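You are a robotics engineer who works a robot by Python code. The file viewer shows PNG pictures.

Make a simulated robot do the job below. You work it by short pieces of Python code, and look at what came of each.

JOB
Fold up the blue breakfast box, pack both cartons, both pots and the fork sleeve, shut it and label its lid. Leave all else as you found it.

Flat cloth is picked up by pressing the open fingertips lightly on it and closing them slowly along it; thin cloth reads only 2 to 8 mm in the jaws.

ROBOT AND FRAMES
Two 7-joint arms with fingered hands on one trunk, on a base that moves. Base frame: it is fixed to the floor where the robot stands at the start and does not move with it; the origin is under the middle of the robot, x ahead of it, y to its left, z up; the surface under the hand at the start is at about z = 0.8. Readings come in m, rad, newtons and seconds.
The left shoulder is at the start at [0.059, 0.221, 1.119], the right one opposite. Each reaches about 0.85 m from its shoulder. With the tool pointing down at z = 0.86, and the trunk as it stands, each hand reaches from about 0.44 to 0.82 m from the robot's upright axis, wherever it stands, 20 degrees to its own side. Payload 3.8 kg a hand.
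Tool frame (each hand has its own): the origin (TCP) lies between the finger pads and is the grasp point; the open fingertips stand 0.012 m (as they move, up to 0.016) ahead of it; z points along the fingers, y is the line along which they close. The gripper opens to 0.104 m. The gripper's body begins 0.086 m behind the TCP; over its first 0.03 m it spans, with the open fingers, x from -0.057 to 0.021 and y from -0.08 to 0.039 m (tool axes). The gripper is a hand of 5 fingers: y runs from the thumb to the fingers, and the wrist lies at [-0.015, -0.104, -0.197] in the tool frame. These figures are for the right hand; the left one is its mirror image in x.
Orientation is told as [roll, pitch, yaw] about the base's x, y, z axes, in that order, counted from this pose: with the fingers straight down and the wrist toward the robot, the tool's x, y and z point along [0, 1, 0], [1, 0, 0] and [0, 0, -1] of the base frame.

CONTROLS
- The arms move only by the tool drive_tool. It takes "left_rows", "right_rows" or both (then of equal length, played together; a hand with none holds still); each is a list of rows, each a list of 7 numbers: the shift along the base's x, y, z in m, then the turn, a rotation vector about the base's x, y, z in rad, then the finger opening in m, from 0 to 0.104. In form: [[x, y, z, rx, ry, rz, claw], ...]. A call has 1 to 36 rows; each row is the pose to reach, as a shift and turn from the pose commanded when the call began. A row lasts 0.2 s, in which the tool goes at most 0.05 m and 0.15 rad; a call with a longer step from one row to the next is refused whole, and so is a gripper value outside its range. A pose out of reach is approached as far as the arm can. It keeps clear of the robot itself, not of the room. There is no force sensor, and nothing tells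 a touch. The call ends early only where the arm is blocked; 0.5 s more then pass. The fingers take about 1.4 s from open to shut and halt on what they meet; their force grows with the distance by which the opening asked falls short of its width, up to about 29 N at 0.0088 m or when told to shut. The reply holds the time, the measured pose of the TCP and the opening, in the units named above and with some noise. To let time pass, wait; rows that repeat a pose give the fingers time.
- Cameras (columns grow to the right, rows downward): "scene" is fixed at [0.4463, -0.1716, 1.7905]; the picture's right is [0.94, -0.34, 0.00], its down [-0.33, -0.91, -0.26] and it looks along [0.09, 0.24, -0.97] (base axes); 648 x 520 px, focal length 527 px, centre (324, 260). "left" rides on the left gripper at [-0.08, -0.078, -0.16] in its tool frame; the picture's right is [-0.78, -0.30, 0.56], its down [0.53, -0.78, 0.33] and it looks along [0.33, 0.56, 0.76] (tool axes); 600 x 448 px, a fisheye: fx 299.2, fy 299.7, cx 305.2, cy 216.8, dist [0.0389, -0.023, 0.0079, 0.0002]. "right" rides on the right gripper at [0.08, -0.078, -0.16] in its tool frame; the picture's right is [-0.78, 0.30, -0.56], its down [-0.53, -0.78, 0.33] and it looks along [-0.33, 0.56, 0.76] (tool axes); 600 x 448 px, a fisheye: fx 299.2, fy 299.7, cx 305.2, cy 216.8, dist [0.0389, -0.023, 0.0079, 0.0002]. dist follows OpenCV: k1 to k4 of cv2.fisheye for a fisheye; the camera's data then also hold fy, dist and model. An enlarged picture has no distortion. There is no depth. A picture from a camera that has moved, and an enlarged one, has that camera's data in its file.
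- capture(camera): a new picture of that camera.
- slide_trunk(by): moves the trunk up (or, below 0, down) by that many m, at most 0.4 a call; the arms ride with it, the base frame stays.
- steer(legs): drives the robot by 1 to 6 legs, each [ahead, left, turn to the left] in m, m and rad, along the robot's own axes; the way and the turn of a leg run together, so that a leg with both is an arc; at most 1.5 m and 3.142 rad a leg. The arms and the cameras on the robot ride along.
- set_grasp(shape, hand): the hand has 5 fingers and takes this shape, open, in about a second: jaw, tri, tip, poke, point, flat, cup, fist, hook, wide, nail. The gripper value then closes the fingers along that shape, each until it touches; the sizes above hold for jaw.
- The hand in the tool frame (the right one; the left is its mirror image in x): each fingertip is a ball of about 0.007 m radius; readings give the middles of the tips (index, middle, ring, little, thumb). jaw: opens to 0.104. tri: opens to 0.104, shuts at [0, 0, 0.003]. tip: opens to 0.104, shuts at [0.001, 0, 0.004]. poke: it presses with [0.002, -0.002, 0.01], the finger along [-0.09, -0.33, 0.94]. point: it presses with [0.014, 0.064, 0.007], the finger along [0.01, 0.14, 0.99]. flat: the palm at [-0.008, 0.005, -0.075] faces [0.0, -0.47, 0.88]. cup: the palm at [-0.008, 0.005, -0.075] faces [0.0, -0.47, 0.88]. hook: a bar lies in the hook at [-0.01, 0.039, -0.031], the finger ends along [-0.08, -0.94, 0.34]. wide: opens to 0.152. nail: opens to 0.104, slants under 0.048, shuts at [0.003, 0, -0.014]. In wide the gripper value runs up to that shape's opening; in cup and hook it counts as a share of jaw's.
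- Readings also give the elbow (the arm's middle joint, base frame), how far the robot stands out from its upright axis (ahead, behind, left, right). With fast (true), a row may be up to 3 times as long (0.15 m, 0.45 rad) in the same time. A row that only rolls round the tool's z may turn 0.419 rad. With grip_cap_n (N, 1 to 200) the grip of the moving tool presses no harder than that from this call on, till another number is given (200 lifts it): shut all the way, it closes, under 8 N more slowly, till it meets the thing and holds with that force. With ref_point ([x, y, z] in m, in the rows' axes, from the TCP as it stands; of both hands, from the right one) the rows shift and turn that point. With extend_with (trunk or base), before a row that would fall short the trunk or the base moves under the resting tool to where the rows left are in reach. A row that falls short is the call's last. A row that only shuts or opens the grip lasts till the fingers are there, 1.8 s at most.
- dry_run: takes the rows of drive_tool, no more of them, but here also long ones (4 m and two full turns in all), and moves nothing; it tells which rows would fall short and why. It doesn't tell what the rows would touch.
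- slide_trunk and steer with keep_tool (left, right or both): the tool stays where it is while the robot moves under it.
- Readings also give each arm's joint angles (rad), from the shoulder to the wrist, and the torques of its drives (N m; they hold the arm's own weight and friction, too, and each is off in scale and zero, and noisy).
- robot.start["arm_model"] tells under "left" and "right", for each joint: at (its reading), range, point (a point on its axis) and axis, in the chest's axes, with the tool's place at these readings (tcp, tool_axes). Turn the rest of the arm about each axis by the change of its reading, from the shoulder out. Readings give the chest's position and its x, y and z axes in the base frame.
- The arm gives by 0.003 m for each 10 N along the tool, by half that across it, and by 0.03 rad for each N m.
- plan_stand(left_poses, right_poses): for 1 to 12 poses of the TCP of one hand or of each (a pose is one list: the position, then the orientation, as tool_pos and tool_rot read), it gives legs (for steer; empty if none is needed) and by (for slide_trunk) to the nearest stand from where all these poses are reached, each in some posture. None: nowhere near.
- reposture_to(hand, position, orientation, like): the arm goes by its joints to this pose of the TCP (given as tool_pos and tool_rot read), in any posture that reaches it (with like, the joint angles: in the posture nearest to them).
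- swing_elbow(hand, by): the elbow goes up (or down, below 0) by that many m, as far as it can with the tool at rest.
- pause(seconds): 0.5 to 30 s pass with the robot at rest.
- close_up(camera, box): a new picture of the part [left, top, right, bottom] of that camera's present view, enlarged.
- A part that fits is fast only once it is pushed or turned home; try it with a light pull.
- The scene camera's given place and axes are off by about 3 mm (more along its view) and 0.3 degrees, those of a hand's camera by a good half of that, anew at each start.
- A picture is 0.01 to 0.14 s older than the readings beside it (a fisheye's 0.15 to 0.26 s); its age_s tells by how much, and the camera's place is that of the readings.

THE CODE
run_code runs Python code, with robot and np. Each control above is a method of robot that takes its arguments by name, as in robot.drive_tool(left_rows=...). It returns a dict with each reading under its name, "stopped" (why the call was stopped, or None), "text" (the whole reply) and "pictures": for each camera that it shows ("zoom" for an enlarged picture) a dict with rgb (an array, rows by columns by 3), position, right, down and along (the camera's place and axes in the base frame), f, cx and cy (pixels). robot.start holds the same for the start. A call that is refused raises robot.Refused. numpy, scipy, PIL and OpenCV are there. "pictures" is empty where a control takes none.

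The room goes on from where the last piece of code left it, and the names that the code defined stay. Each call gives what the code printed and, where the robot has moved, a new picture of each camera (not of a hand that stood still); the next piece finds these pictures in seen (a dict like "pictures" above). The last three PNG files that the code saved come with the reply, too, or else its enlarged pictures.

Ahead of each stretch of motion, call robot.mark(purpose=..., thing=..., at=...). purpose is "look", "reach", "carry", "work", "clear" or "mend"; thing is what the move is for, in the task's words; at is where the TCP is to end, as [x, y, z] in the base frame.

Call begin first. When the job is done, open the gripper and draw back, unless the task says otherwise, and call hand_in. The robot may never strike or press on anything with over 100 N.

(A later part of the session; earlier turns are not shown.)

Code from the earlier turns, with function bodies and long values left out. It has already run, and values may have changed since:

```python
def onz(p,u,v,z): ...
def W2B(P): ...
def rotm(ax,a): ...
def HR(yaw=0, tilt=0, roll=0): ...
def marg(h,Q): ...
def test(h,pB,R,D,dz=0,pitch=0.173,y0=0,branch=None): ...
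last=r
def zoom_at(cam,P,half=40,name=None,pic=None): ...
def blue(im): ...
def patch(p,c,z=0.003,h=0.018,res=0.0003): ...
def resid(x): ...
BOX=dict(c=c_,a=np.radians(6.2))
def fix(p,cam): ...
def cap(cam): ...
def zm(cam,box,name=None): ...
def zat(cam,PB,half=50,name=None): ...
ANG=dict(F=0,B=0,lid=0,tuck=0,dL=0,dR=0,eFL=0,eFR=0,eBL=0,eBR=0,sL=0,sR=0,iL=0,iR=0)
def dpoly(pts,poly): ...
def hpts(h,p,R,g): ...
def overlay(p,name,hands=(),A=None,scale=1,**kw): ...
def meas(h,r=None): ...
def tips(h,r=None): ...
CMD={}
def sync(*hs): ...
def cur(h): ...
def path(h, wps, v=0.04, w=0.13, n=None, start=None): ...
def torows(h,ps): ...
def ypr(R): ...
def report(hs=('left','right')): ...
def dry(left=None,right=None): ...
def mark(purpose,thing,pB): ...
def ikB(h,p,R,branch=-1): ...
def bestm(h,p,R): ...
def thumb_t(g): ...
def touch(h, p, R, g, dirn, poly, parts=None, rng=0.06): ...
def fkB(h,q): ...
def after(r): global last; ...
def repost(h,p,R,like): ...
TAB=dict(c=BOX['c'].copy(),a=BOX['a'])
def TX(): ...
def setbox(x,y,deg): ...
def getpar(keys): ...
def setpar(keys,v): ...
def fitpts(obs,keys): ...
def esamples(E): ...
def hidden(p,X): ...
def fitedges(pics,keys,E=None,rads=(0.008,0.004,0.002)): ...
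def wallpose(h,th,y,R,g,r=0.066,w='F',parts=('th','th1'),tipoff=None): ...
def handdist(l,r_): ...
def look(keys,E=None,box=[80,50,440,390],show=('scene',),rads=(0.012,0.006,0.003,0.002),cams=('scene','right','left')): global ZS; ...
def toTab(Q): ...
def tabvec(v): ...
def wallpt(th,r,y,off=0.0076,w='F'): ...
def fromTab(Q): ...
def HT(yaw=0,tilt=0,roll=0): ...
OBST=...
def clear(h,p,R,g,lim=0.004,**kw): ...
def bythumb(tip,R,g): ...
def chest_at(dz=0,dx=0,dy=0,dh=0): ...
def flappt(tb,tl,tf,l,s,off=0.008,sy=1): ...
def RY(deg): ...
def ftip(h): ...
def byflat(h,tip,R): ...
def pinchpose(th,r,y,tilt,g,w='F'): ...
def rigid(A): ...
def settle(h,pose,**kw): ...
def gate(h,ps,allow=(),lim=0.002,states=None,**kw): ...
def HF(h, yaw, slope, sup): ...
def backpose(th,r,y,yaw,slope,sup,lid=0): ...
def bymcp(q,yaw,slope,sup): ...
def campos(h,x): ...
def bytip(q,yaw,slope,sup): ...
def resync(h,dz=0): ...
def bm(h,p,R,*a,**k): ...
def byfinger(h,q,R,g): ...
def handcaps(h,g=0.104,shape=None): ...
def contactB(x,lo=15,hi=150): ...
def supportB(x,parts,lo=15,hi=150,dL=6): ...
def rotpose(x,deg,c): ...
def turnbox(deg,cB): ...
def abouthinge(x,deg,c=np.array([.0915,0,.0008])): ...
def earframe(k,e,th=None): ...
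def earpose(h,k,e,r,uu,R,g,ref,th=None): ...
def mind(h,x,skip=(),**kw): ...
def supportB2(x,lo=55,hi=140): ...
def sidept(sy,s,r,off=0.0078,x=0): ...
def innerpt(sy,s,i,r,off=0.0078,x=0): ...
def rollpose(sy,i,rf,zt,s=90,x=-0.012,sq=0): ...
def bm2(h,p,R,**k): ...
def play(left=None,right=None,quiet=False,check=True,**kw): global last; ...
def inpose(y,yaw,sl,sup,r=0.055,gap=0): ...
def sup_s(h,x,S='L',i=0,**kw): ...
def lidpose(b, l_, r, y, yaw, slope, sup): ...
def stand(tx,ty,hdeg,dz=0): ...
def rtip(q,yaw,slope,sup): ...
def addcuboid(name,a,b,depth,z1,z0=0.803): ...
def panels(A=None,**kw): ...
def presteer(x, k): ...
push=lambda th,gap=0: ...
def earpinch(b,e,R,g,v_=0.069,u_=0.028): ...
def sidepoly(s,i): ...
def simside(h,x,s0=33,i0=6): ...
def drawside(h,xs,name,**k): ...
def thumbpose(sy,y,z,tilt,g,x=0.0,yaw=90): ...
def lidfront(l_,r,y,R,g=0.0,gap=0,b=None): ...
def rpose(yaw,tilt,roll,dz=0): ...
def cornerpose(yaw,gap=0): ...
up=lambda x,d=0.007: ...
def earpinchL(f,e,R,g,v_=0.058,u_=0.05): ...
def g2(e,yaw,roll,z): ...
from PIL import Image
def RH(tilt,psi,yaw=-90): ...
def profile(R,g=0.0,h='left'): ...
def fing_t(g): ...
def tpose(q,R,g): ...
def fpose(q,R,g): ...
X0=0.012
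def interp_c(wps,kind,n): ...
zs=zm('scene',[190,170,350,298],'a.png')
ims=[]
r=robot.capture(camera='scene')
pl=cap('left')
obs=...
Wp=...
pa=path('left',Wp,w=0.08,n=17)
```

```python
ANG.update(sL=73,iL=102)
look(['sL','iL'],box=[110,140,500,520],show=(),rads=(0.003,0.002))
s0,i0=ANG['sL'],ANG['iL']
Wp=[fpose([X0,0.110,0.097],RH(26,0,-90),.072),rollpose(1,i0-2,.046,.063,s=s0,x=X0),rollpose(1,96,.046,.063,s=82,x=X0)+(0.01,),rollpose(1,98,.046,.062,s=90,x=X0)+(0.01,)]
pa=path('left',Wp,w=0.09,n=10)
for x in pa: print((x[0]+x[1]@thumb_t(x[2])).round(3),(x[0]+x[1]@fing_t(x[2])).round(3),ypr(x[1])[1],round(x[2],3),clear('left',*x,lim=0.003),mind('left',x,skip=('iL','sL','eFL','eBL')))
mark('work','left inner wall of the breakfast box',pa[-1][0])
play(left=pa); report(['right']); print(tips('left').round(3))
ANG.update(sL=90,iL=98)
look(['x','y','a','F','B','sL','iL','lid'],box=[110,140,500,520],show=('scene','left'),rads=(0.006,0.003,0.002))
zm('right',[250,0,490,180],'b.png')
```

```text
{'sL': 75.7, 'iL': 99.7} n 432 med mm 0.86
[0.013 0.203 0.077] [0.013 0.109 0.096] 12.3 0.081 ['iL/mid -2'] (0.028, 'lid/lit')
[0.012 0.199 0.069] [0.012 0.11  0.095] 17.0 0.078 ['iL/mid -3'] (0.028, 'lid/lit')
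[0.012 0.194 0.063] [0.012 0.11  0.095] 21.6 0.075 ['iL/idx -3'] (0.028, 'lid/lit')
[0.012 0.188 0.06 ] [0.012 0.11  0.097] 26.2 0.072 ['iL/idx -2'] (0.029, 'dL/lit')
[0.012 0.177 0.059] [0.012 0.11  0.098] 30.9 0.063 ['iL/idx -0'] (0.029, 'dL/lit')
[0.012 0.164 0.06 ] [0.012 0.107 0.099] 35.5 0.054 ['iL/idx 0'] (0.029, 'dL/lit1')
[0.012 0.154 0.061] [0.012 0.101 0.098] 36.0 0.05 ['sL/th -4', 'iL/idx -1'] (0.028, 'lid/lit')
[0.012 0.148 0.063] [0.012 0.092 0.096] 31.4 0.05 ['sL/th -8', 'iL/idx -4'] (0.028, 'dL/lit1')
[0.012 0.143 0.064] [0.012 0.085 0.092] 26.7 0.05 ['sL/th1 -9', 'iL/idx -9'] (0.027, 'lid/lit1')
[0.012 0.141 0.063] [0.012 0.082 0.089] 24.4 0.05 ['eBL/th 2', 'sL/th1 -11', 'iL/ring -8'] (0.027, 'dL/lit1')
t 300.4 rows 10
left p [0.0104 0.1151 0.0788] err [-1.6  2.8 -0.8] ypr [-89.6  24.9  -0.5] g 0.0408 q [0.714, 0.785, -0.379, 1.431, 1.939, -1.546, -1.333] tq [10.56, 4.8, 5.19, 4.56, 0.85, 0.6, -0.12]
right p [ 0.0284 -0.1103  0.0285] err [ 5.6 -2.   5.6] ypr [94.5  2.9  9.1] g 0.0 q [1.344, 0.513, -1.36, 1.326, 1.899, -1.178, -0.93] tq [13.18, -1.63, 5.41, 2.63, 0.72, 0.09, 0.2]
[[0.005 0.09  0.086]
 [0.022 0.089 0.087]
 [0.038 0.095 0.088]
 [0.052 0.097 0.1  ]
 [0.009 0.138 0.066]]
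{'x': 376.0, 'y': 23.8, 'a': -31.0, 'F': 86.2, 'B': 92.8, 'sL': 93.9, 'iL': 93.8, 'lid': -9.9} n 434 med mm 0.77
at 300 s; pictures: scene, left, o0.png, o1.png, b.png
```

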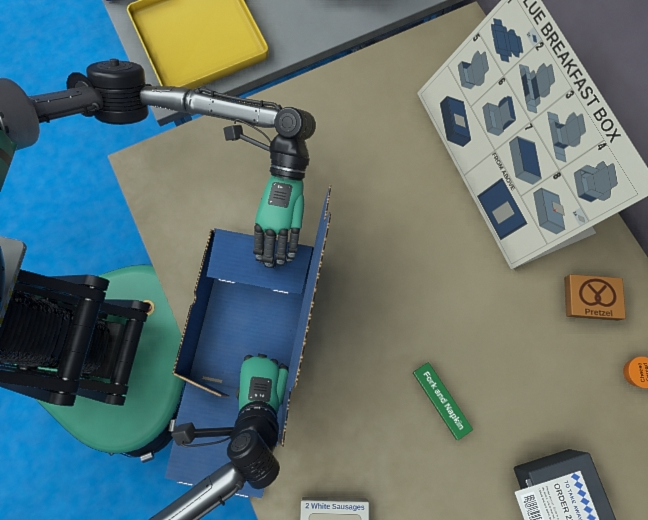

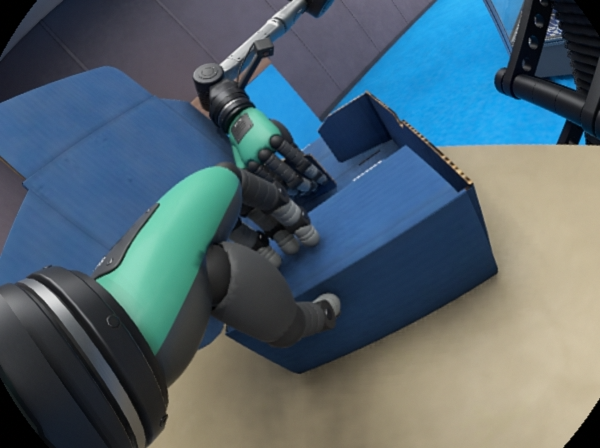

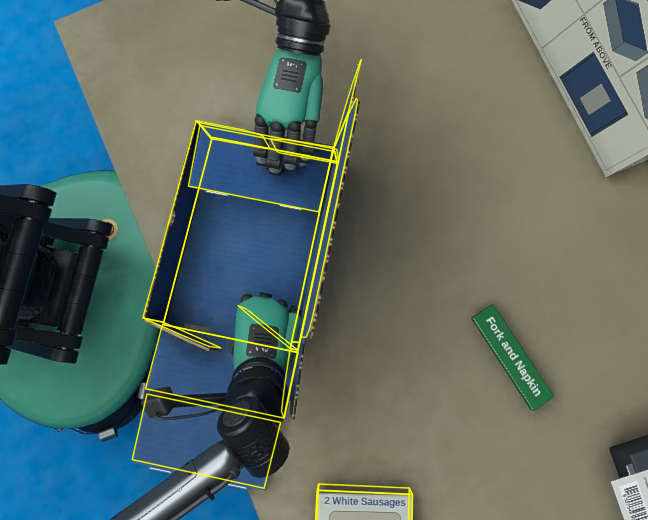

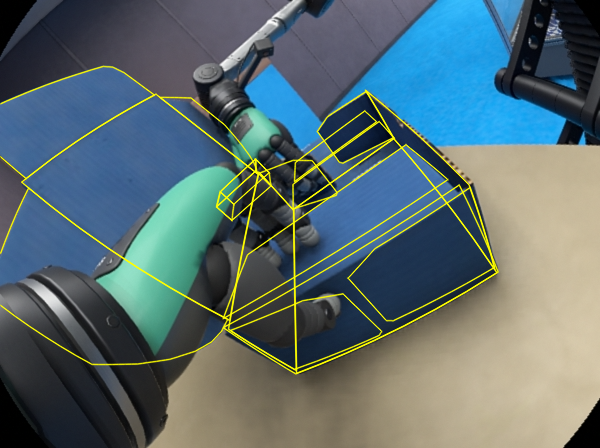

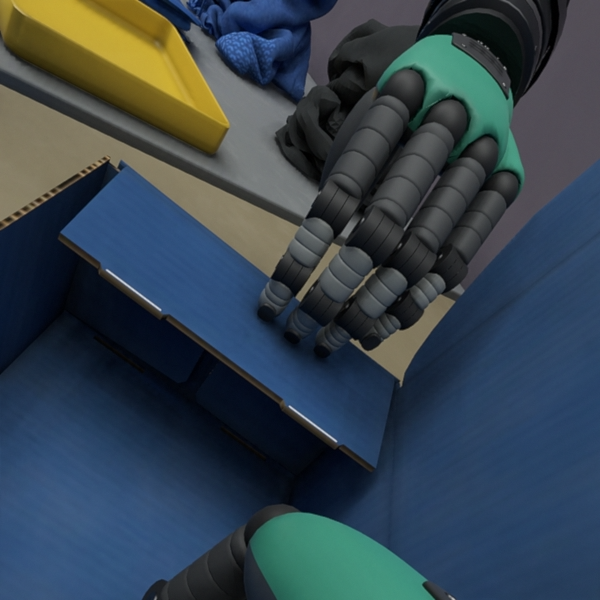

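```python
z=zat('right',np.array([0.0,0.128,0.01]),55)
im=np.clip((z['rgb']/255.)**0.55*300,0,255).astype(np.uint8); Image.fromarray(im).save('a.png')
z2=dict(z); z2['rgb']=im
ANG.update(eFL=90,eBL=90,sL=91,iL=100)
overlay(z2,'b.png')
```

```text
at 300 s; pictures: a.png, b.png
```

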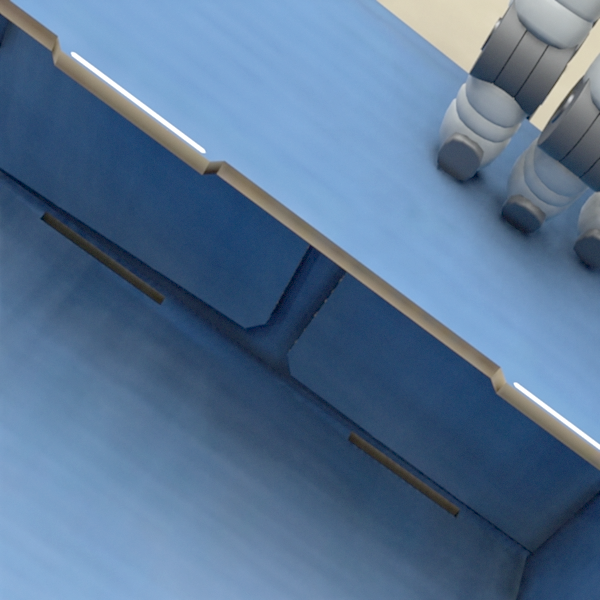

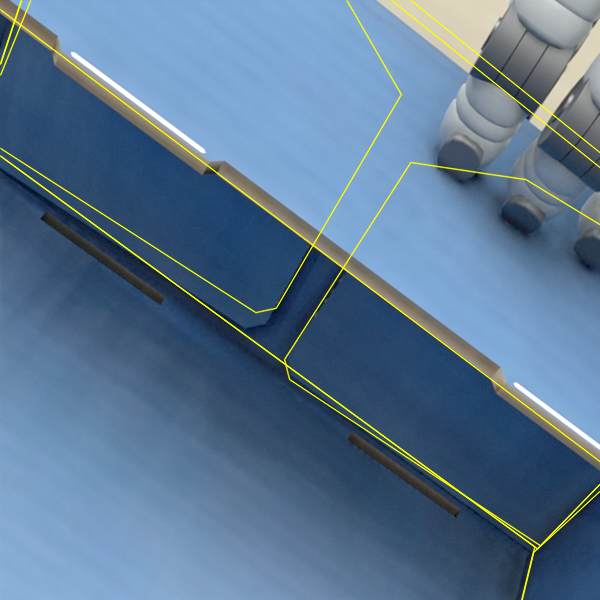

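```python
Wp=[rollpose(1,120,.044,.057,x=X0),rollpose(1,140,.046,.051,x=X0),rollpose(1,158,.047,.046,x=X0)]
pa=path('left',Wp,v=0.008,w=0.08)
for x in pa: print((x[0]+x[1]@thumb_t(x[2])).round(3),(x[0]+x[1]@fing_t(x[2])).round(3),ypr(x[1])[1],round(x[2],3),mind('left',x,skip=('iL','sL','eFL','eBL')))
mark('work','left inner wall of the breakfast box',pa[-1][0])
play(left=pa); report(['right']); print(tips('left').round(3))
ANG.update(sL=90,iL=158)
look(['x','y','a','F','B','lid'],box=[110,140,500,520],show=(),rads=(0.004,0.002))
def bright(z,name,g=0.55):
    Image.fromarray(np.clip((z['rgb']/255.)**g*300,0,255).astype(np.uint8)).save(name)
bright(zm('right',[250,0,490,200]),'b.png')
```

```text
[0.013 0.141 0.062] [0.012 0.083 0.085] 22.1 0.048 (0.024, 'lid/lit1')
[0.012 0.141 0.06 ] [0.012 0.084 0.077] 17.6 0.044 (0.024, 'lid/lit1')
[0.012 0.141 0.057] [0.012 0.086 0.069] 13.0 0.041 (0.024, 'lid/lit1')
[0.012 0.141 0.054] [0.012 0.089 0.061] 8.4 0.037 (0.023, 'lid/lit1')
[0.012 0.141 0.052] [0.012 0.093 0.054] 3.9 0.033 (0.022, 'lid/lit1')
[0.012 0.141 0.049] [0.012 0.099 0.047] -0.7 0.027 (0.02, 'lid/lit1')
[0.012 0.141 0.047] [0.012 0.102 0.044] -3.0 0.024 (0.02, 'lid/lit1')
t 302.3 rows 7
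left p [0.0111 0.1214 0.0485] err [-0.9  0.5 -0.8] ypr [-89.8  -2.3  -0.3] g 0.0322 q [0.84, 0.819, -0.588, 1.599, 1.559, -1.546, -1.101] tq [11.33, 6.07, 5.97, 2.39, 0.0, 0.13, -0.15]
right p [ 0.0262 -0.1103  0.0286] err [ 5.3 -2.2  5.7] ypr [94.   2.9  9.2] g 0.0 q [1.346, 0.511, -1.36, 1.325, 1.899, -1.18, -0.93] tq [13.19, -0.6, 5.85, 2.47, 0.57, 0.2, 0.21]
[[0.005 0.1   0.044]
 [0.022 0.097 0.044]
 [0.039 0.1   0.047]
 [0.053 0.098 0.059]
 [0.011 0.141 0.048]]
{'x': 374.9, 'y': 26.6, 'a': -30.5, 'F': 88.5, 'B': 91.6, 'lid': -9.0} n 335 med mm 0.92
at 302 s; pictures: scene, left, b.png
```

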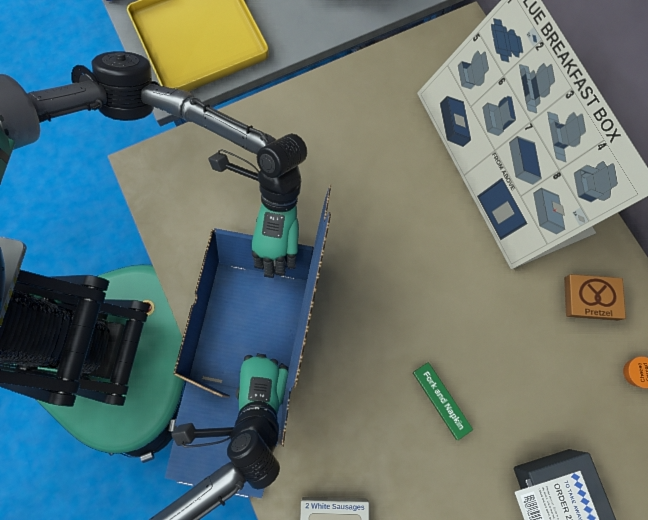

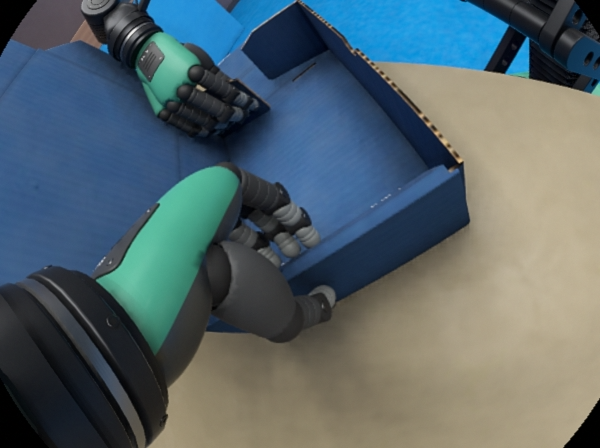

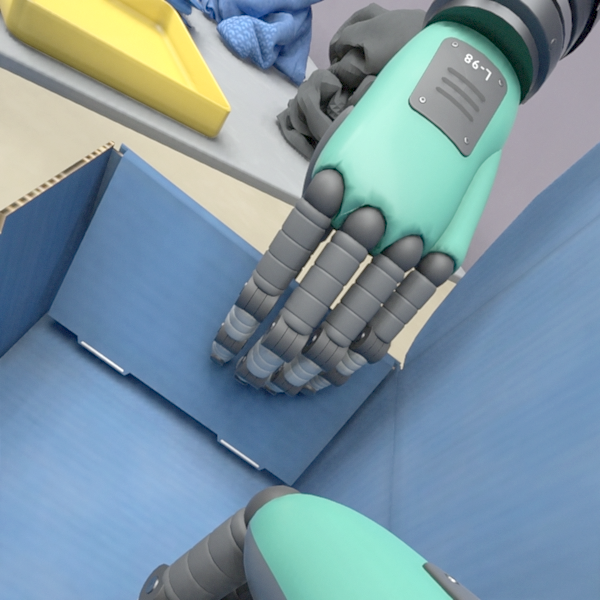

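```python
x1=rollpose(1,170,.047,.044,x=X0); x2=rollpose(1,180,.047,.043,x=X0)
print(x1[0],x1[2],ypr(x1[1]),x2[0],x2[2],ypr(x2[1]))
Rq=RH(-4,0,-90)
pa=[(np.array([X0,0.1235,0.0485]),Rq,0.018),(np.array([X0,0.126,0.048]),Rq,0.011),(np.array([X0,0.128,0.0475]),Rq,0.005),(np.array([X0,0.1295,0.047]),Rq,0.0),(np.array([X0,0.1295,0.047]),Rq,0.0)]
mark('work','left inner wall of the breakfast box',pa[-1][0])
play(left=pa); print(last['text'][-300:]); print(tips('left').round(3))
ANG.update(sL=90,iL=180)
bright(zm('right',[250,0,490,200]),'b.png')
bright(zat('right',np.array([0.0,0.128,0.01]),55),'a.png')
```

```text
[0.012      0.12492445 0.04571688] 0.015024096653368239 [-90.   -9.4   0. ] [0.012      0.12851264 0.04375746] 0.0075568171513624785 [-90.  -16.7   0. ]
t 303.9 rows 5
left p [0.0113 0.1294 0.0477] err [-0.7 -0.1  0.7] ypr [-89.7  -3.3  -0.3] g 0.0233 q [0.827, 0.841, -0.581, 1.607, 1.555, -1.548, -1.103] tq [10.36, 7.42, 6.14, 1.8, -0.27, -0.39, -0.13]
the tool's z of: [2.094, -2.443]
trunk travel left (down, up): [-0.219, 0.237]
robot x, y, heading: [-0.0859, 0.1779, -0.521]
stands out: [0.61, 0.386, 0.505, 0.413]
chest position: [-0.0776, 0.171, 1.1455]
chest axes: [[0.8584, -0.4913, -0.1474], [0.4967, 0.8679, 0.0005], [0.1277, -0.0737, 0.9891]]
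[[0.006 0.11  0.043]
 [0.023 0.11  0.043]
 [0.04  0.11  0.046]
 [0.053 0.111 0.059]
 [0.012 0.142 0.047]]
at 304 s; pictures: scene, left, b.png, a.png
```

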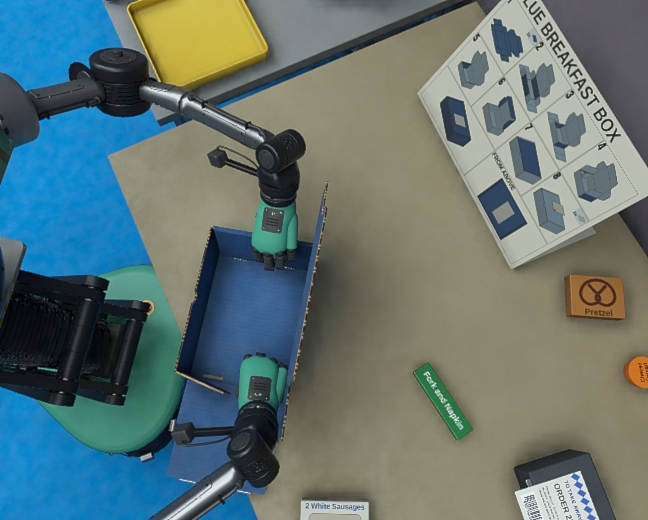

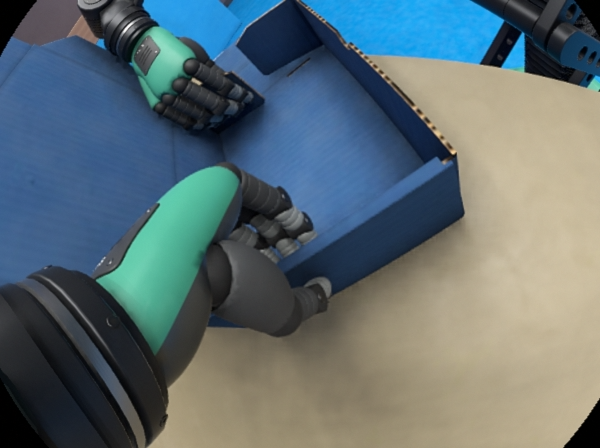

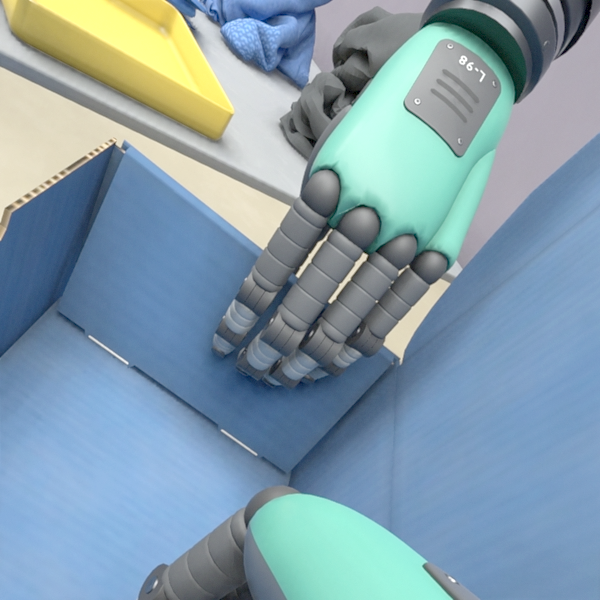

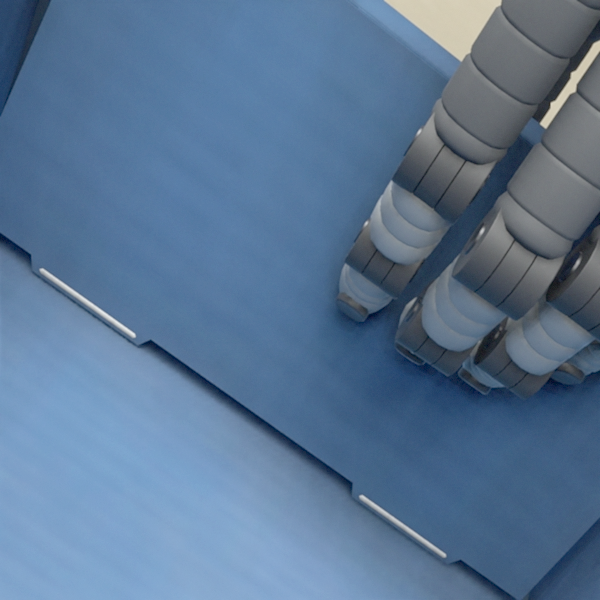

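```python
ANG.update(iL=166)
look(['x','y','a','F','B','lid'],box=[110,140,500,520],show=(),rads=(0.004,0.002))
z=zat('right',np.array([0.0,0.128,0.01]),55); bright(z,'a.png')
for u,v in [(32,268),(140,343),(357,497),(450,562),(42,270),(133,334)]:
    print([W2B(onz(z,u,v,TAB['c'][2]+zz)).round(4) for zz in (0.002,0.004)])
zs=zat('scene',np.array([-0.04,0.12,0.04]),28); bright(zs,'b.png')
zl=zat('left',np.array([-0.07,0.125,0.07]),60); bright(zl,'c.png')
print(last['left_fingertips'],last['left_finger_gap'])
```

```text
{'x': 375.5, 'y': 28.2, 'a': -29.9, 'F': 88.7, 'B': 91.0, 'lid': -7.5} n 316 med mm 0.93
[array([-0.0618,  0.0993,  0.002 ]), array([-0.0614,  0.0961,  0.004 ])]
[array([-0.0302,  0.0999,  0.002 ]), array([-0.0301,  0.0967,  0.004 ])]
[array([0.0374, 0.1   , 0.002 ]), array([0.0367, 0.0968, 0.004 ])]
[array([0.0678, 0.1004, 0.002 ]), array([0.0668, 0.0972, 0.004 ])]
[array([-0.0597,  0.1011,  0.002 ]), array([-0.0593,  0.0979,  0.004 ])]
[array([-0.0328,  0.1013,  0.002 ]), array([-0.0327,  0.0982,  0.004 ])]
[[-0.0057, 0.0193, 0.0039], [0.0112, 0.0193, 0.0032], [0.0285, 0.0199, 0.0], [0.0415, 0.0175, -0.0122], [0.0005, -0.0124, 0.0012]] 0.0233
at 304 s; pictures: a.png, b.png, c.png
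```

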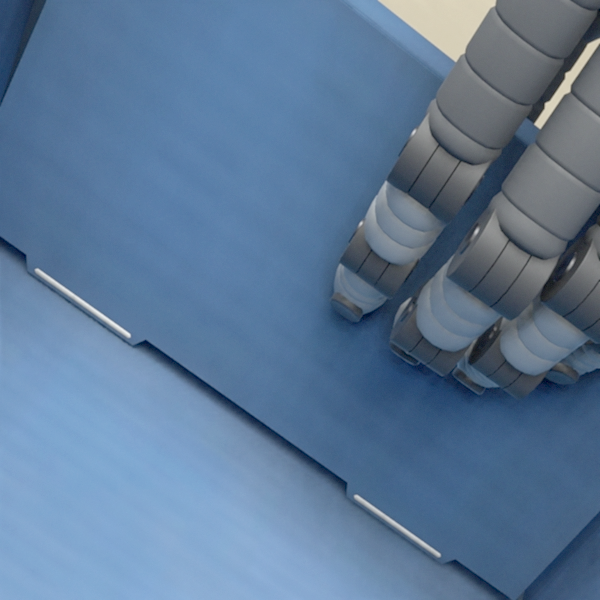

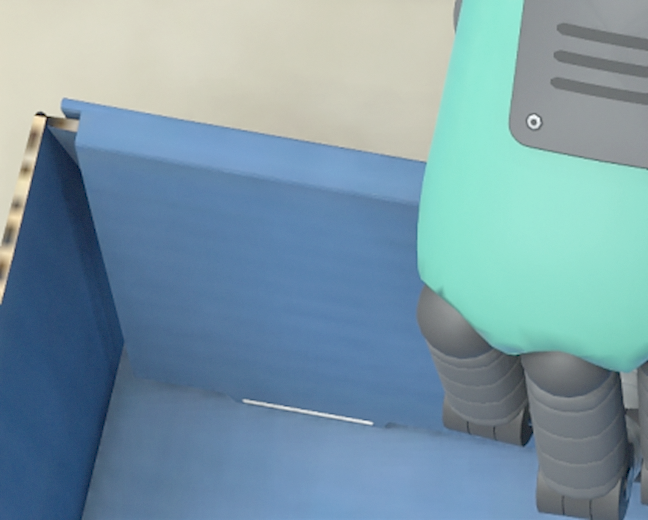

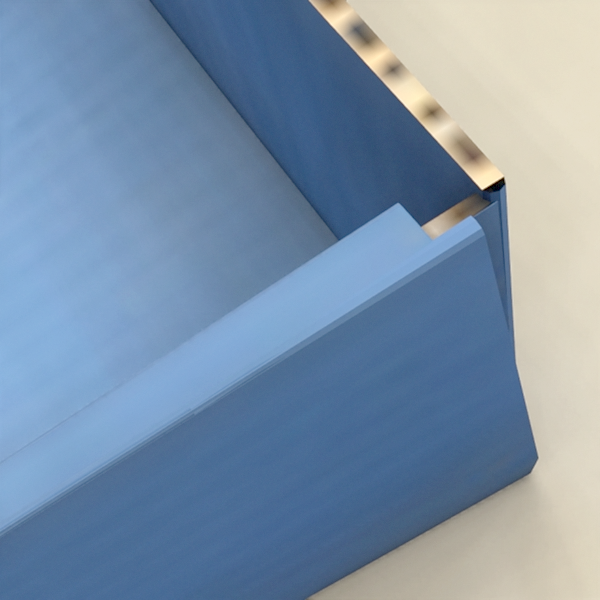

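```python
c=cur('left'); th=np.array([X0,0.141,0.047])
def rockL(c,deg,piv,d=(0,0,0)):
    Q=rotm([1,0,0],-np.radians(deg)); return (piv+Q@(c[0]-piv)+np.array(d),Q@c[1],c[2])
pa=[rockL(c,a,th,(0,dy,dz)) for a,dy,dz in [(2,0,0.0004),(5,0.0004,0.0008),(8,0.0008,0.001),(10,0.001,0.001),(10,0.001,0.001)]]
print([ (x[0].round(4),ypr(x[1])) for x in pa[-1:]])
mark('work','left inner wall of the breakfast box',pa[-1][0])
play(left=pa); print(tips('left').round(3)); print(last['text'][-100:])
bright(zat('right',np.array([0.0,0.128,0.01]),55),'a.png')
```

```text
[(array([0.0137, 0.1289, 0.0503]), array([-90.6,   6. ,   0.1]))]
t 306.0 rows 5
left p [0.0134 0.1292 0.049 ] err [-0.3  0.3 -1.3] ypr [-90.7   6.5   0. ] g 0.0161 q [0.756, 0.848, -0.494, 1.55, 1.698, -1.52, -1.22] tq [12.54, 6.99, 8.16, 3.77, 0.93, 0.39, -0.08]
[[0.007 0.113 0.047]
 [0.026 0.112 0.046]
 [0.04  0.113 0.05 ]
 [0.055 0.116 0.062]
 [0.014 0.14  0.046]]
3, 1.1455]
chest axes: [[0.8584, -0.4913, -0.1478], [0.4967, 0.8679, 0.0], [0.1283, -0.0735, 0.989]]
at 306 s; pictures: scene, left, a.png
```

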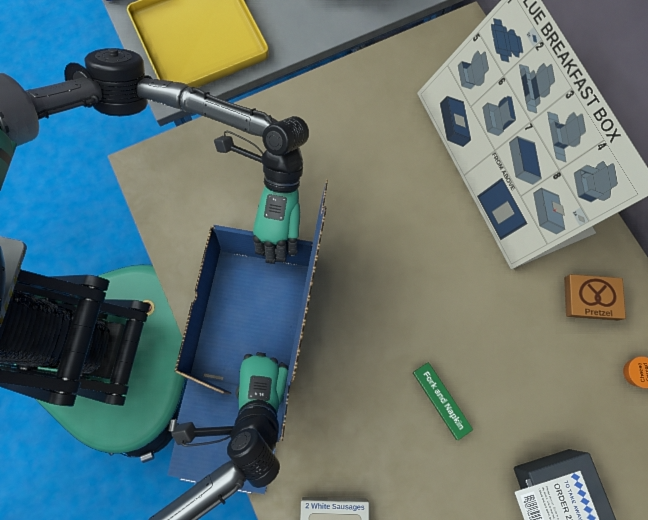

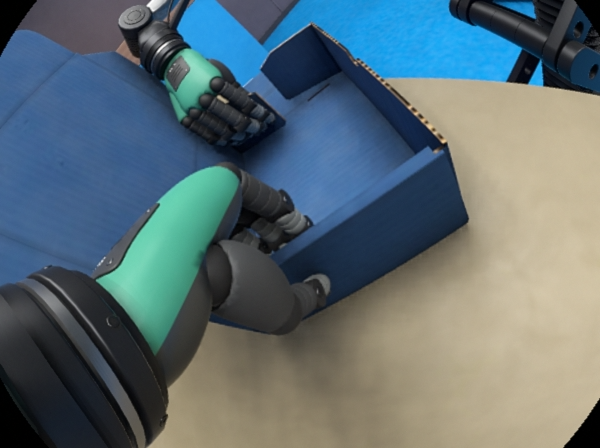

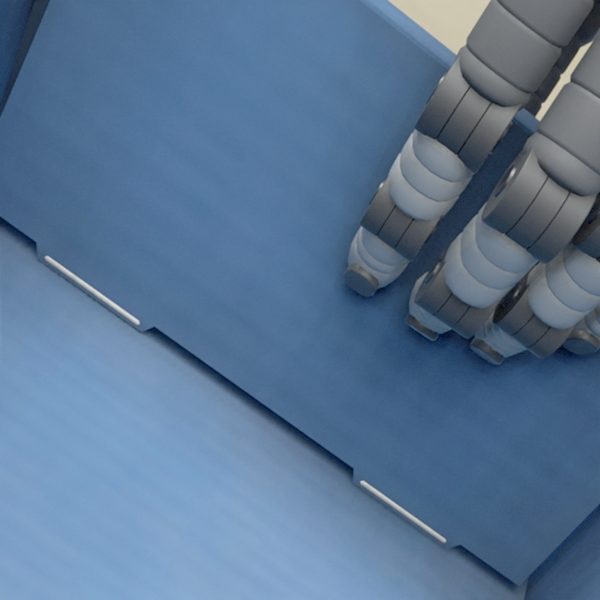

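```python
c=cur('left'); th=np.array([X0,0.140,0.047])
pa=[rockL(c,a,th,(0,dy,dz)) for a,dy,dz in [(1.5,0.0005,0.0004),(3.5,0.001,0.0008),(5,0.0015,0.001),(5,0.0015,0.001)]]
print(clear('left',pa[-1][0],pa[-1][1],0.012,iL=170))
play(left=pa,grip_cap_n=200); print(tips('left').round(3)); print(last['text'][-200:])
z=zat('right',np.array([0.0,0.128,0.01]),55); bright(z,'a.png')
zl=zat('left',np.array([-0.07,0.125,0.07]),60); bright(zl,'c.png')
```

```text
['eBL/lit 3', 'sL/th 2', 'iL/idx -5']
t 309.6 rows 4
left p [0.0129 0.1333 0.0515] err [-0.8  2.6 -0.8] ypr [-90.7  11.4   0.1] g 0.011 q [0.733, 0.86, -0.469, 1.515, 1.784, -1.508, -1.278] tq [13.15, 6.82, 8.02, 3.08, 0.89, 0.32, -0.05]
[[0.005 0.122 0.051]
 [0.022 0.121 0.05 ]
 [0.04  0.121 0.055]
 [0.054 0.122 0.066]
 [0.012 0.14  0.049]]
: [-0.0859, 0.1779, -0.521]
stands out: [0.61, 0.386, 0.508, 0.413]
chest position: [-0.0768, 0.1712, 1.1451]
chest axes: [[0.8583, -0.4912, -0.1484], [0.4967, 0.8679, 0.0], [0.1288, -0.0737, 0.9889]]
at 310 s; pictures: scene, left, a.png, c.png
```

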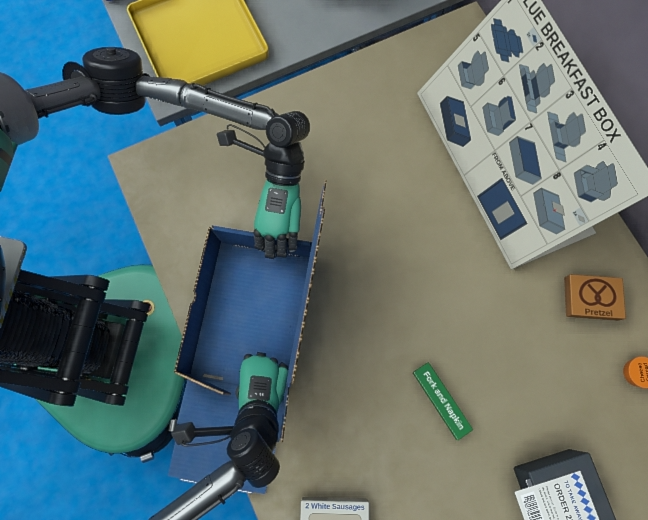

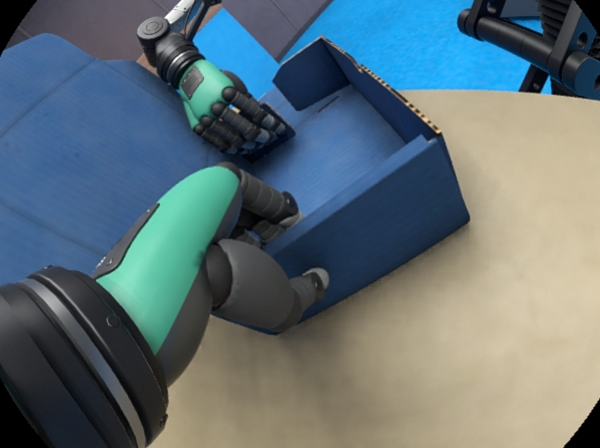

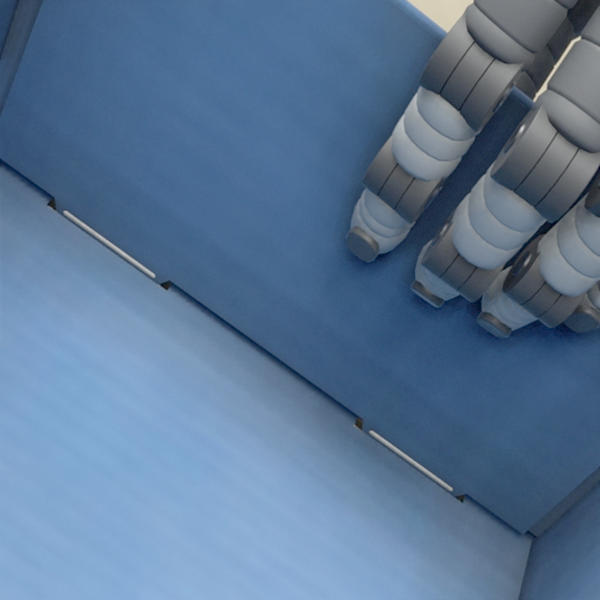

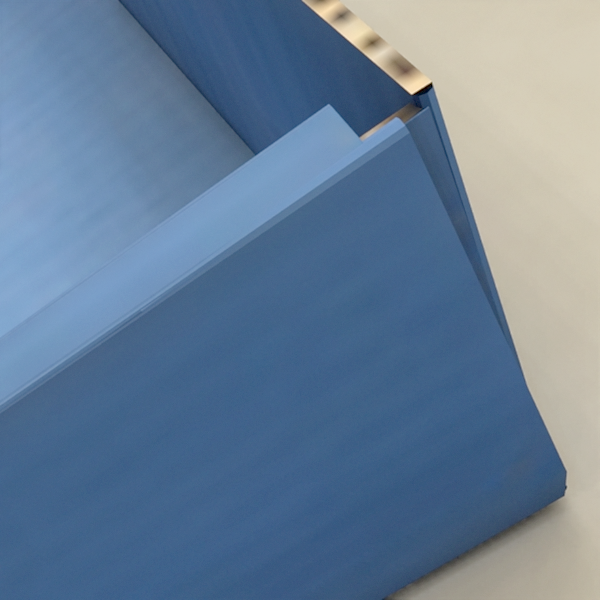

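```python
c=cur('left'); th=np.array([X0,0.132,0.05])
pa=[rockL(c,a,th,(0,dy,dz)) for a,dy,dz in [(-2,0.0003,-0.0008),(-6,0.0006,-0.002),(-10,0.001,-0.0035),(-13,0.001,-0.005),(-14,0.001,-0.0055)]]
mark('work','left inner wall of the breakfast box',pa[-1][0])
play(left=pa); print(tips('left').round(3)); print(last['text'][-200:])
z=zat('right',np.array([0.0,0.128,0.01]),55); bright(z,'a.png')
zl=zat('left',np.array([-0.07,0.125,0.07]),60); bright(zl,'c.png')
```

```text
t 311.1 rows 5
left p [0.014  0.1331 0.0472] err [0.3 1.9 0.8] ypr [-90.3  -2.6   0.1] g 0.0087 q [0.824, 0.862, -0.581, 1.607, 1.58, -1.536, -1.122] tq [10.41, 6.72, 6.54, 1.77, -0.21, 0.45, -0.17]
[[0.009 0.124 0.043]
 [0.025 0.123 0.045]
 [0.041 0.123 0.048]
 [0.056 0.119 0.059]
 [0.012 0.141 0.046]]
 [-0.0859, 0.1779, -0.521]
stands out: [0.61, 0.386, 0.51, 0.412]
chest position: [-0.0778, 0.1714, 1.1452]
chest axes: [[0.8585, -0.4911, -0.1474], [0.4966, 0.868, 0.0003], [0.1278, -0.0734, 0.9891]]
at 311 s; pictures: scene, left, a.png, c.png
```

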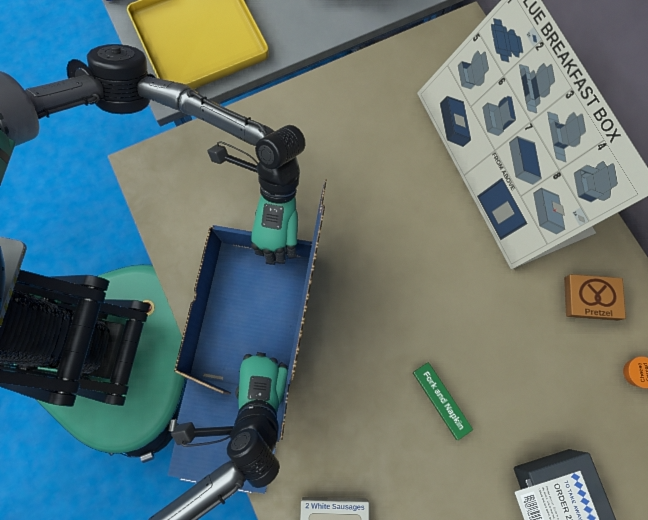

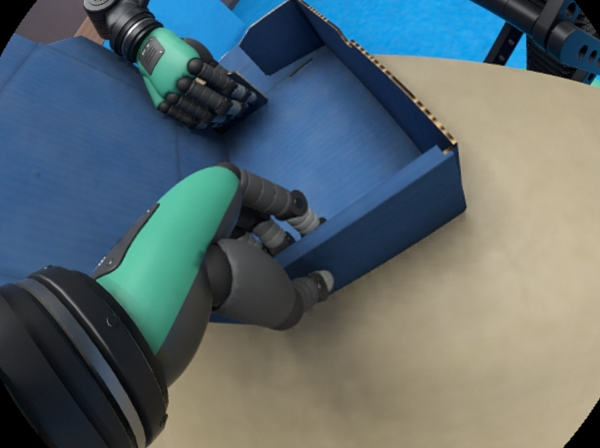

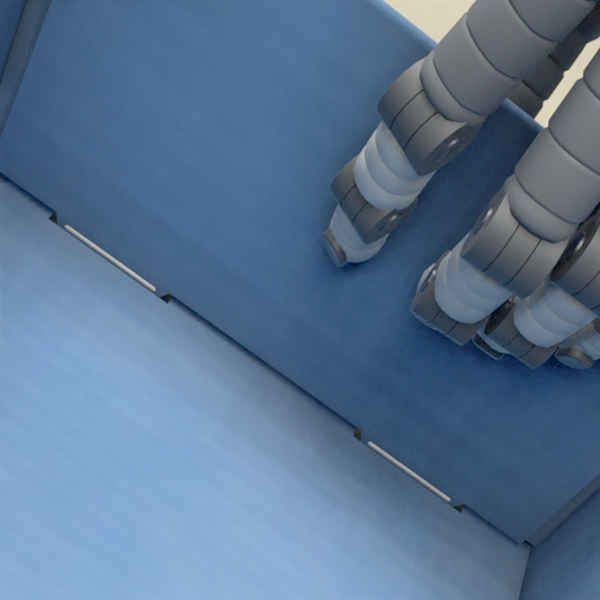

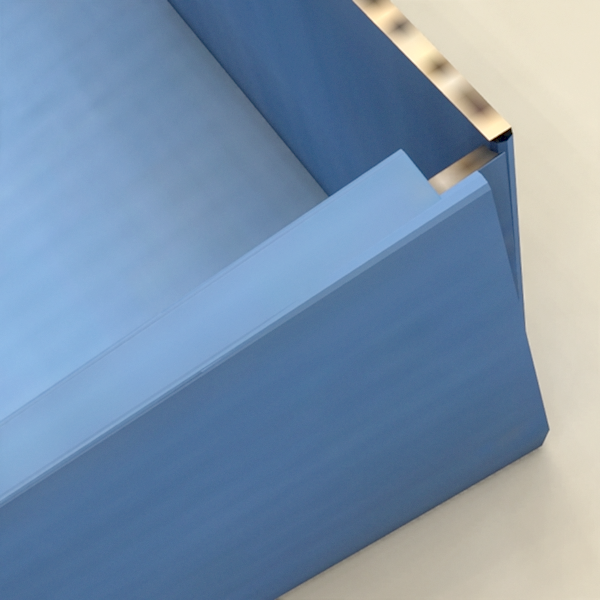

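```python
bright(zat('right',np.array([0.048,0.126,0.0]),20),'a.png')
bright(zat('scene',np.array([-0.048,0.126,0.0]),14),'b.png')
ANG.update(iL=180,F=89,B=90)
look(['x','y','a','F','B','lid','eFR'],box=[110,140,500,520],show=('scene',),rads=(0.004,0.002))
print(last['text'])
```

```text
{'x': 374.2, 'y': 26.1, 'a': -30.0, 'F': 87.0, 'B': 86.8, 'lid': -1.6, 'eFR': 81.1} n 319 med mm 0.74
t: 311.1
left_tool_pos: [0.454, 0.1366, 0.851]
left_tool_rot: [0.002, 0.046, -2.099]
left_finger_gap: 0.0087
left_shape: jaw
left_fingertips: [[-0.0046, 0.0094, 0.0033], [0.011, 0.0098, 0.0018], [0.0272, 0.0103, -0.0011], [0.0419, 0.0131, -0.0125], [-0.0016, -0.0076, 0.0018]]
left_joint angles: [0.824, 0.862, -0.581, 1.607, 1.58, -1.536, -1.122]
left_joint torques: [10.41, 6.72, 6.54, 1.77, -0.21, 0.45, -0.17]
left_elbow: [0.2972, 0.4517, 0.9944]
right_tool_pos: [0.3413, -0.084, 0.8312]
right_tool_rot: [0.157, -0.051, 1.107]
right_finger_gap: 0.0
right_shape: jaw
right_fingertips: [[0.0046, 0.0076, 0.0035], [-0.0104, 0.0044, 0.0028], [-0.0262, -0.0004, -0.0007], [-0.0422, 0.0074, -0.0126], [0.003, -0.0052, 0.0025]]
right_joint angles: [1.344, 0.51, -1.36, 1.326, 1.899, -1.18, -0.937]
right_joint torques: [14.1, 0.67, 6.31, 1.34, 0.4, -0.18, 0.22]
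right_elbow: [0.01, -0.2691, 1.047]
left joints allow a turn about the tool's z of: [2.094, -2.443]
trunk travel left (down, up): [-0.219, 0.237]
robot x, y, heading: [-0.0859, 0.1779, -0.521]
stands out: [0.61, 0.386, 0.51, 0.412]
chest position: [-0.0778, 0.1714, 1.1452]
chest axes: [[0.8585, -0.4911, -0.1474], [0.4966, 0.868, 0.0003], [0.1278, -0.0734, 0.9891]]
at 311 s; pictures: a.png, b.png, o0.png
```

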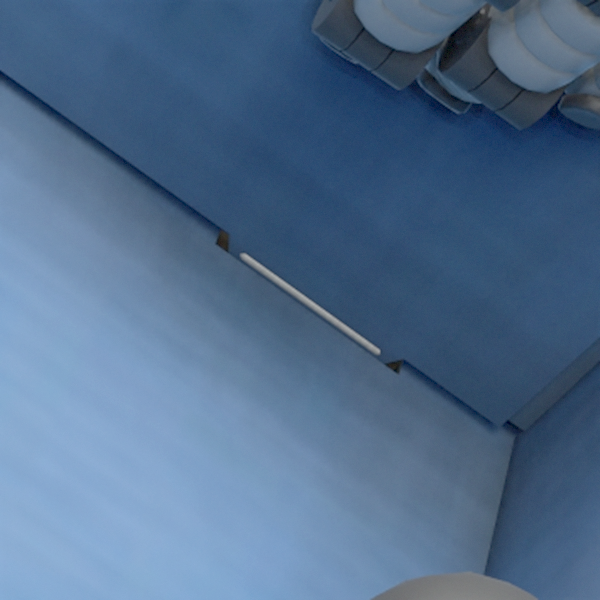

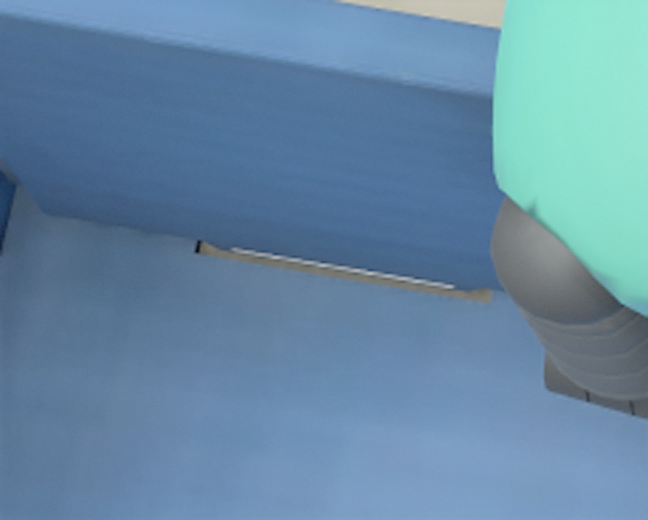

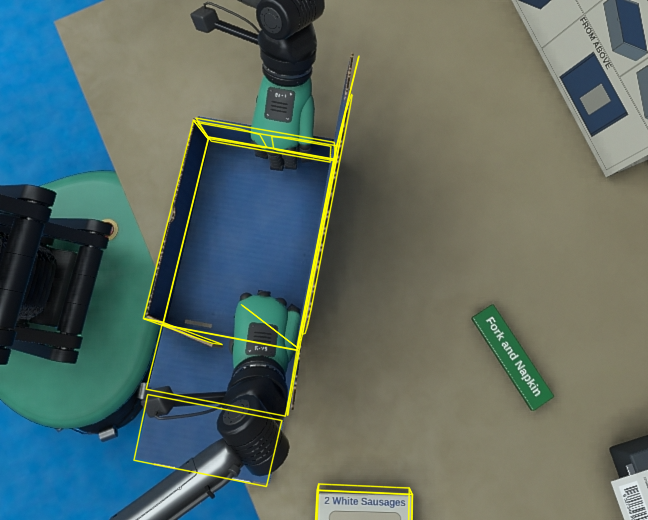

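```python
print(OBST); print(BOX, toTab(np.zeros(3)))
ANG.update(B=88,lid=-3,eBR=107)
def RHr(tilt,psi=0,yaw=90): return HR(yaw,tilt)@rotm([0,0,1],np.radians(psi))
c=cur('right'); m=meas('right'); print(c[0],m[0],ypr(m[1]))
P1=(np.array([0.024,-0.122,0.0285]),HR(92,3,5),0.0); P2=(np.array([0.023,-0.133,0.030]),HR(90,3,1),0.0)
P2o=(P2[0],P2[1],0.04)
P3=(np.array([0.021,-0.134,0.075]),HR(90,4,-1),0.04); P4=(np.array([0.012,-0.142,0.125]),HR(88,12,-2),0.044)
P5=fpose([-0.012,-0.24,0.145],RHr(38,0,86),0.05); P6=fpose([-0.03,-0.335,0.05],RHr(60,0,84),0.055); P7=fpose([-0.032,-0.332,-0.025],RHr(66,0,84),0.055); P8=fpose([-0.03,-0.280,-0.028],RHr(66,0,84),0.055)
for n,x in zip('1 2 2o 3 4 5 6 7 8'.split(),(P1,P2,P2o,P3,P4,P5,P6,P7,P8)): print(n,x[0].round(3),bm2('right',*x[:2]),clear('right',*x,eBR=88,lim=0.02))
RS=[(20,2,.058,64,-.026,.052),(40,6,.052,61,-.018,.048),(60,12,.048,59,-.008,.046),(78,20,.046,58,0.002,.045),(90,32,.045,57,0.008,.045)]
RP=[fpose(innerpt(-1,s,i,r,x=x_),RHr(t,0,84+6*s/90),g) for s,i,r,t,x_,g in RS]
for (s,i,*_),x in zip(RS,RP): print(s,x[0].round(3),(x[0]+x[1]@thumb_t(x[2])).round(3),bm2('right',*x[:2]),clear('right',*x,eBR=90,eFR=90,sR=s,iR=i,lim=0.015),simside('right',x,s0=0,i0=0))
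for i,rf,zt in [(45,.045,.07),(60,.045,.068),(75,.045,.066),(95,.045,.062),(120,.045,.056),(140,.046,.051),(158,.047,.046)]:
    x=rollpose(-1,i,rf,zt,x=0.008); print(i,x[0].round(3),ypr(x[1]),round(x[2],3),bm2('right',*x[:2]),clear('right',*x,eBR=90,eFR=90,sR=90,iR=i,lim=0.015),handdist(cur('left'),x)[0])
```

```text
{'table': ([-0.128, -1.2, -0.035], [0.76, 0.266, -0.001]), 'grey': ([-0.003, 0.298, -0.035], [0.76, 1.2, 0.0]), 'tray': ([0.03, 0.328, 0], [0.283, 0.6, 0.033]), 'card': ([0.495, -0.3, 0], [0.7, 0.15, 0.3])}
{'c': array([0.37419401, 0.02610343, 0.8038    ]), 'a': np.float64(-0.5237179218983999)} [ 0.01054162 -0.16179263  0.        ]
[ 0.02176504 -0.10954092  0.02292581] [ 0.02657798 -0.1117962   0.0274    ] [93.4  2.9  9. ]
1 [ 0.024 -0.122  0.028] 0.92 ['base/mid 14', 'B/lit1 8', 'eBR/th -8', 'lid/lit1 6', 'dR/wrist 1', 'sR/th 18', 'table/mid 17']
2 [ 0.023 -0.133  0.03 ] 0.94 ['base/mid 16', 'eFR/idx 19', 'B/lit1 13', 'eBR/th -8', 'lid/lit1 12', 'dR/lit1 13', 'sR/mid 17', 'table/mid 19']
2o [ 0.023 -0.133  0.03 ] 0.94 ['base/mid 18', 'B/lit1 13', 'eBR/th2 15', 'lid/lit1 12', 'dR/lit1 13', 'sR/th 16', 'table/th 19']
3 [ 0.021 -0.134  0.075] 0.86 ['eBR/mid 17']
4 [ 0.012 -0.142  0.125] 0.74 []
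5 [-0.014 -0.268  0.128] 0.68 []
6 [-0.032 -0.356  0.022] 0.38 []
7 [-0.034 -0.35  -0.055] 0.18 []
8 [-0.032 -0.298 -0.058] 0.3 ['iR/mid -5']
20 [-0.027 -0.292  0.018] [-0.028 -0.304 -0.014] 0.4 ['iR/mid -9'] (np.float64(24.0), np.float64(4.0), [('mid', 'i')])
40 [-0.019 -0.262  0.065] [-0.02  -0.274  0.036] 0.5 ['iR/mid -5'] (np.float64(34.5), np.float64(20.0), [('idx', 'i'), ('mid', 'i')])
60 [-0.009 -0.218  0.098] [-0.009 -0.232  0.07 ] 0.58 ['iR/idx -1'] (np.float64(24.0), np.float64(62.0), [])
78 [ 0.002 -0.171  0.112] [ 0.002 -0.185  0.085] 0.67 ['iR/idx -1'] (np.float64(69.0), np.float64(42.0), [('idx', 'i'), ('mid', 'i')])
90 [ 0.008 -0.134  0.11 ] [ 0.008 -0.148  0.083] 0.73 ['eBR/th 13', 'sR/th 6', 'iR/idx -1'] (np.float64(85.5), np.float64(44.0), [('idx', 'i'), ('mid', 'i'), ('th', 's')])
45 [ 0.008 -0.125  0.101] [90.  57.2  0. ] 0.052 0.74 ['eFR/th 11', 'eBR/th 3', 'sR/th -1', 'iR/idx -1'] 0.185
60 [ 0.008 -0.12   0.097] [90.  47.4  0. ] 0.053 0.81 ['eFR/th 11', 'eBR/th 2', 'sR/th -1', 'iR/idx -1'] 0.175
75 [ 0.008 -0.116  0.091] [90.  38.1  0. ] 0.052 0.86 ['eFR/th 11', 'eBR/th 2', 'sR/th -1', 'iR/idx -1'] 0.169
95 [ 0.008 -0.113  0.081] [90. 27.  0.] 0.05 0.85 ['eFR/th 10', 'eBR/th 2', 'sR/th -1', 'iR/idx -1'] 0.162
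120 [ 0.008 -0.113  0.068] [90.  14.8  0. ] 0.043 0.83 ['eFR/th 10', 'eBR/th 2', 'sR/th -1', 'iR/idx -1'] 0.153
140 [ 0.008 -0.116  0.057] [90.  5.  0.] 0.034 0.84 ['eFR/th 10', 'eBR/th 2', 'sR/th -1', 'iR/idx -1'] 0.147
158 [ 0.008 -0.121  0.049] [90. -3.  0.] 0.024 0.86 ['eFR/th 9', 'eBR/th 2', 'sR/th -1', 'iR/idx -1'] 0.146
at 311 s; pictures: none, as the robot has not moved
```

```python
pa=path('right',[P1,P2],v=0.012)+[P2o]
pb=path('right',[P3+(0.028,),P4+(0.03,),P5,P6],start=P2o,v=0.042)
print([mind('right',x,eBR=88) for x in pb])
mark('reach','right side flap of the breakfast box',P6[0])
play(right=pa+pb,grip_cap_n=200); report(['left'])
ANG.update(eBR=87,B=87,lid=-3)
look(['x','y','a','F','B','lid','eFR','eBR','sR','iR'],box=[110,140,500,520],show=('scene','left','right'),rads=(0.006,0.003,0.002))
```

```text
[(0.015, 'lid/lit1'), (0.015, 'eBR/lit'), (0.023, 'eBR/mid'), (0.034, 'lid/lit1'), (0.041, 'dR/lit1'), (0.049, 'dR/lit1'), (0.061, 'dR/lit1'), (0.087, 'dR/lit'), (0.081, 'iR/th'), (0.059, 'iR/th'), (0.051, 'iR/th'), (0.05, 'iR/idx')]
t 317.1 rows 17
right p [-0.0291 -0.3577  0.0254] err [ 3.1 -2.1  3.3] ypr [83.6 59.9 -0.5] g 0.0536 q [0.422, 0.874, -0.44, 1.145, 2.674, -1.562, -1.902] tq [9.44, 10.04, 6.19, 3.65, 1.18, -0.33, 0.15]
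left p [0.0124 0.1336 0.0481] err [-1.2 -0.1  1.7] ypr [-90.4  -2.8   0.1] g 0.0095 q [0.824, 0.859, -0.583, 1.604, 1.58, -1.536, -1.126] tq [10.06, 5.86, 5.99, 2.21, 0.0, -0.05, -0.15]
{'x': 376.4, 'y': 27.4, 'a': -29.0, 'F': 86.9, 'B': 91.7, 'lid': -6.9, 'eFR': 79.6, 'eBR': 82.4, 'sR': 1.9, 'iR': 1.8} n 458 med mm 0.8
at 317 s; pictures: scene, right, o0.png, o1.png, o2.png
```

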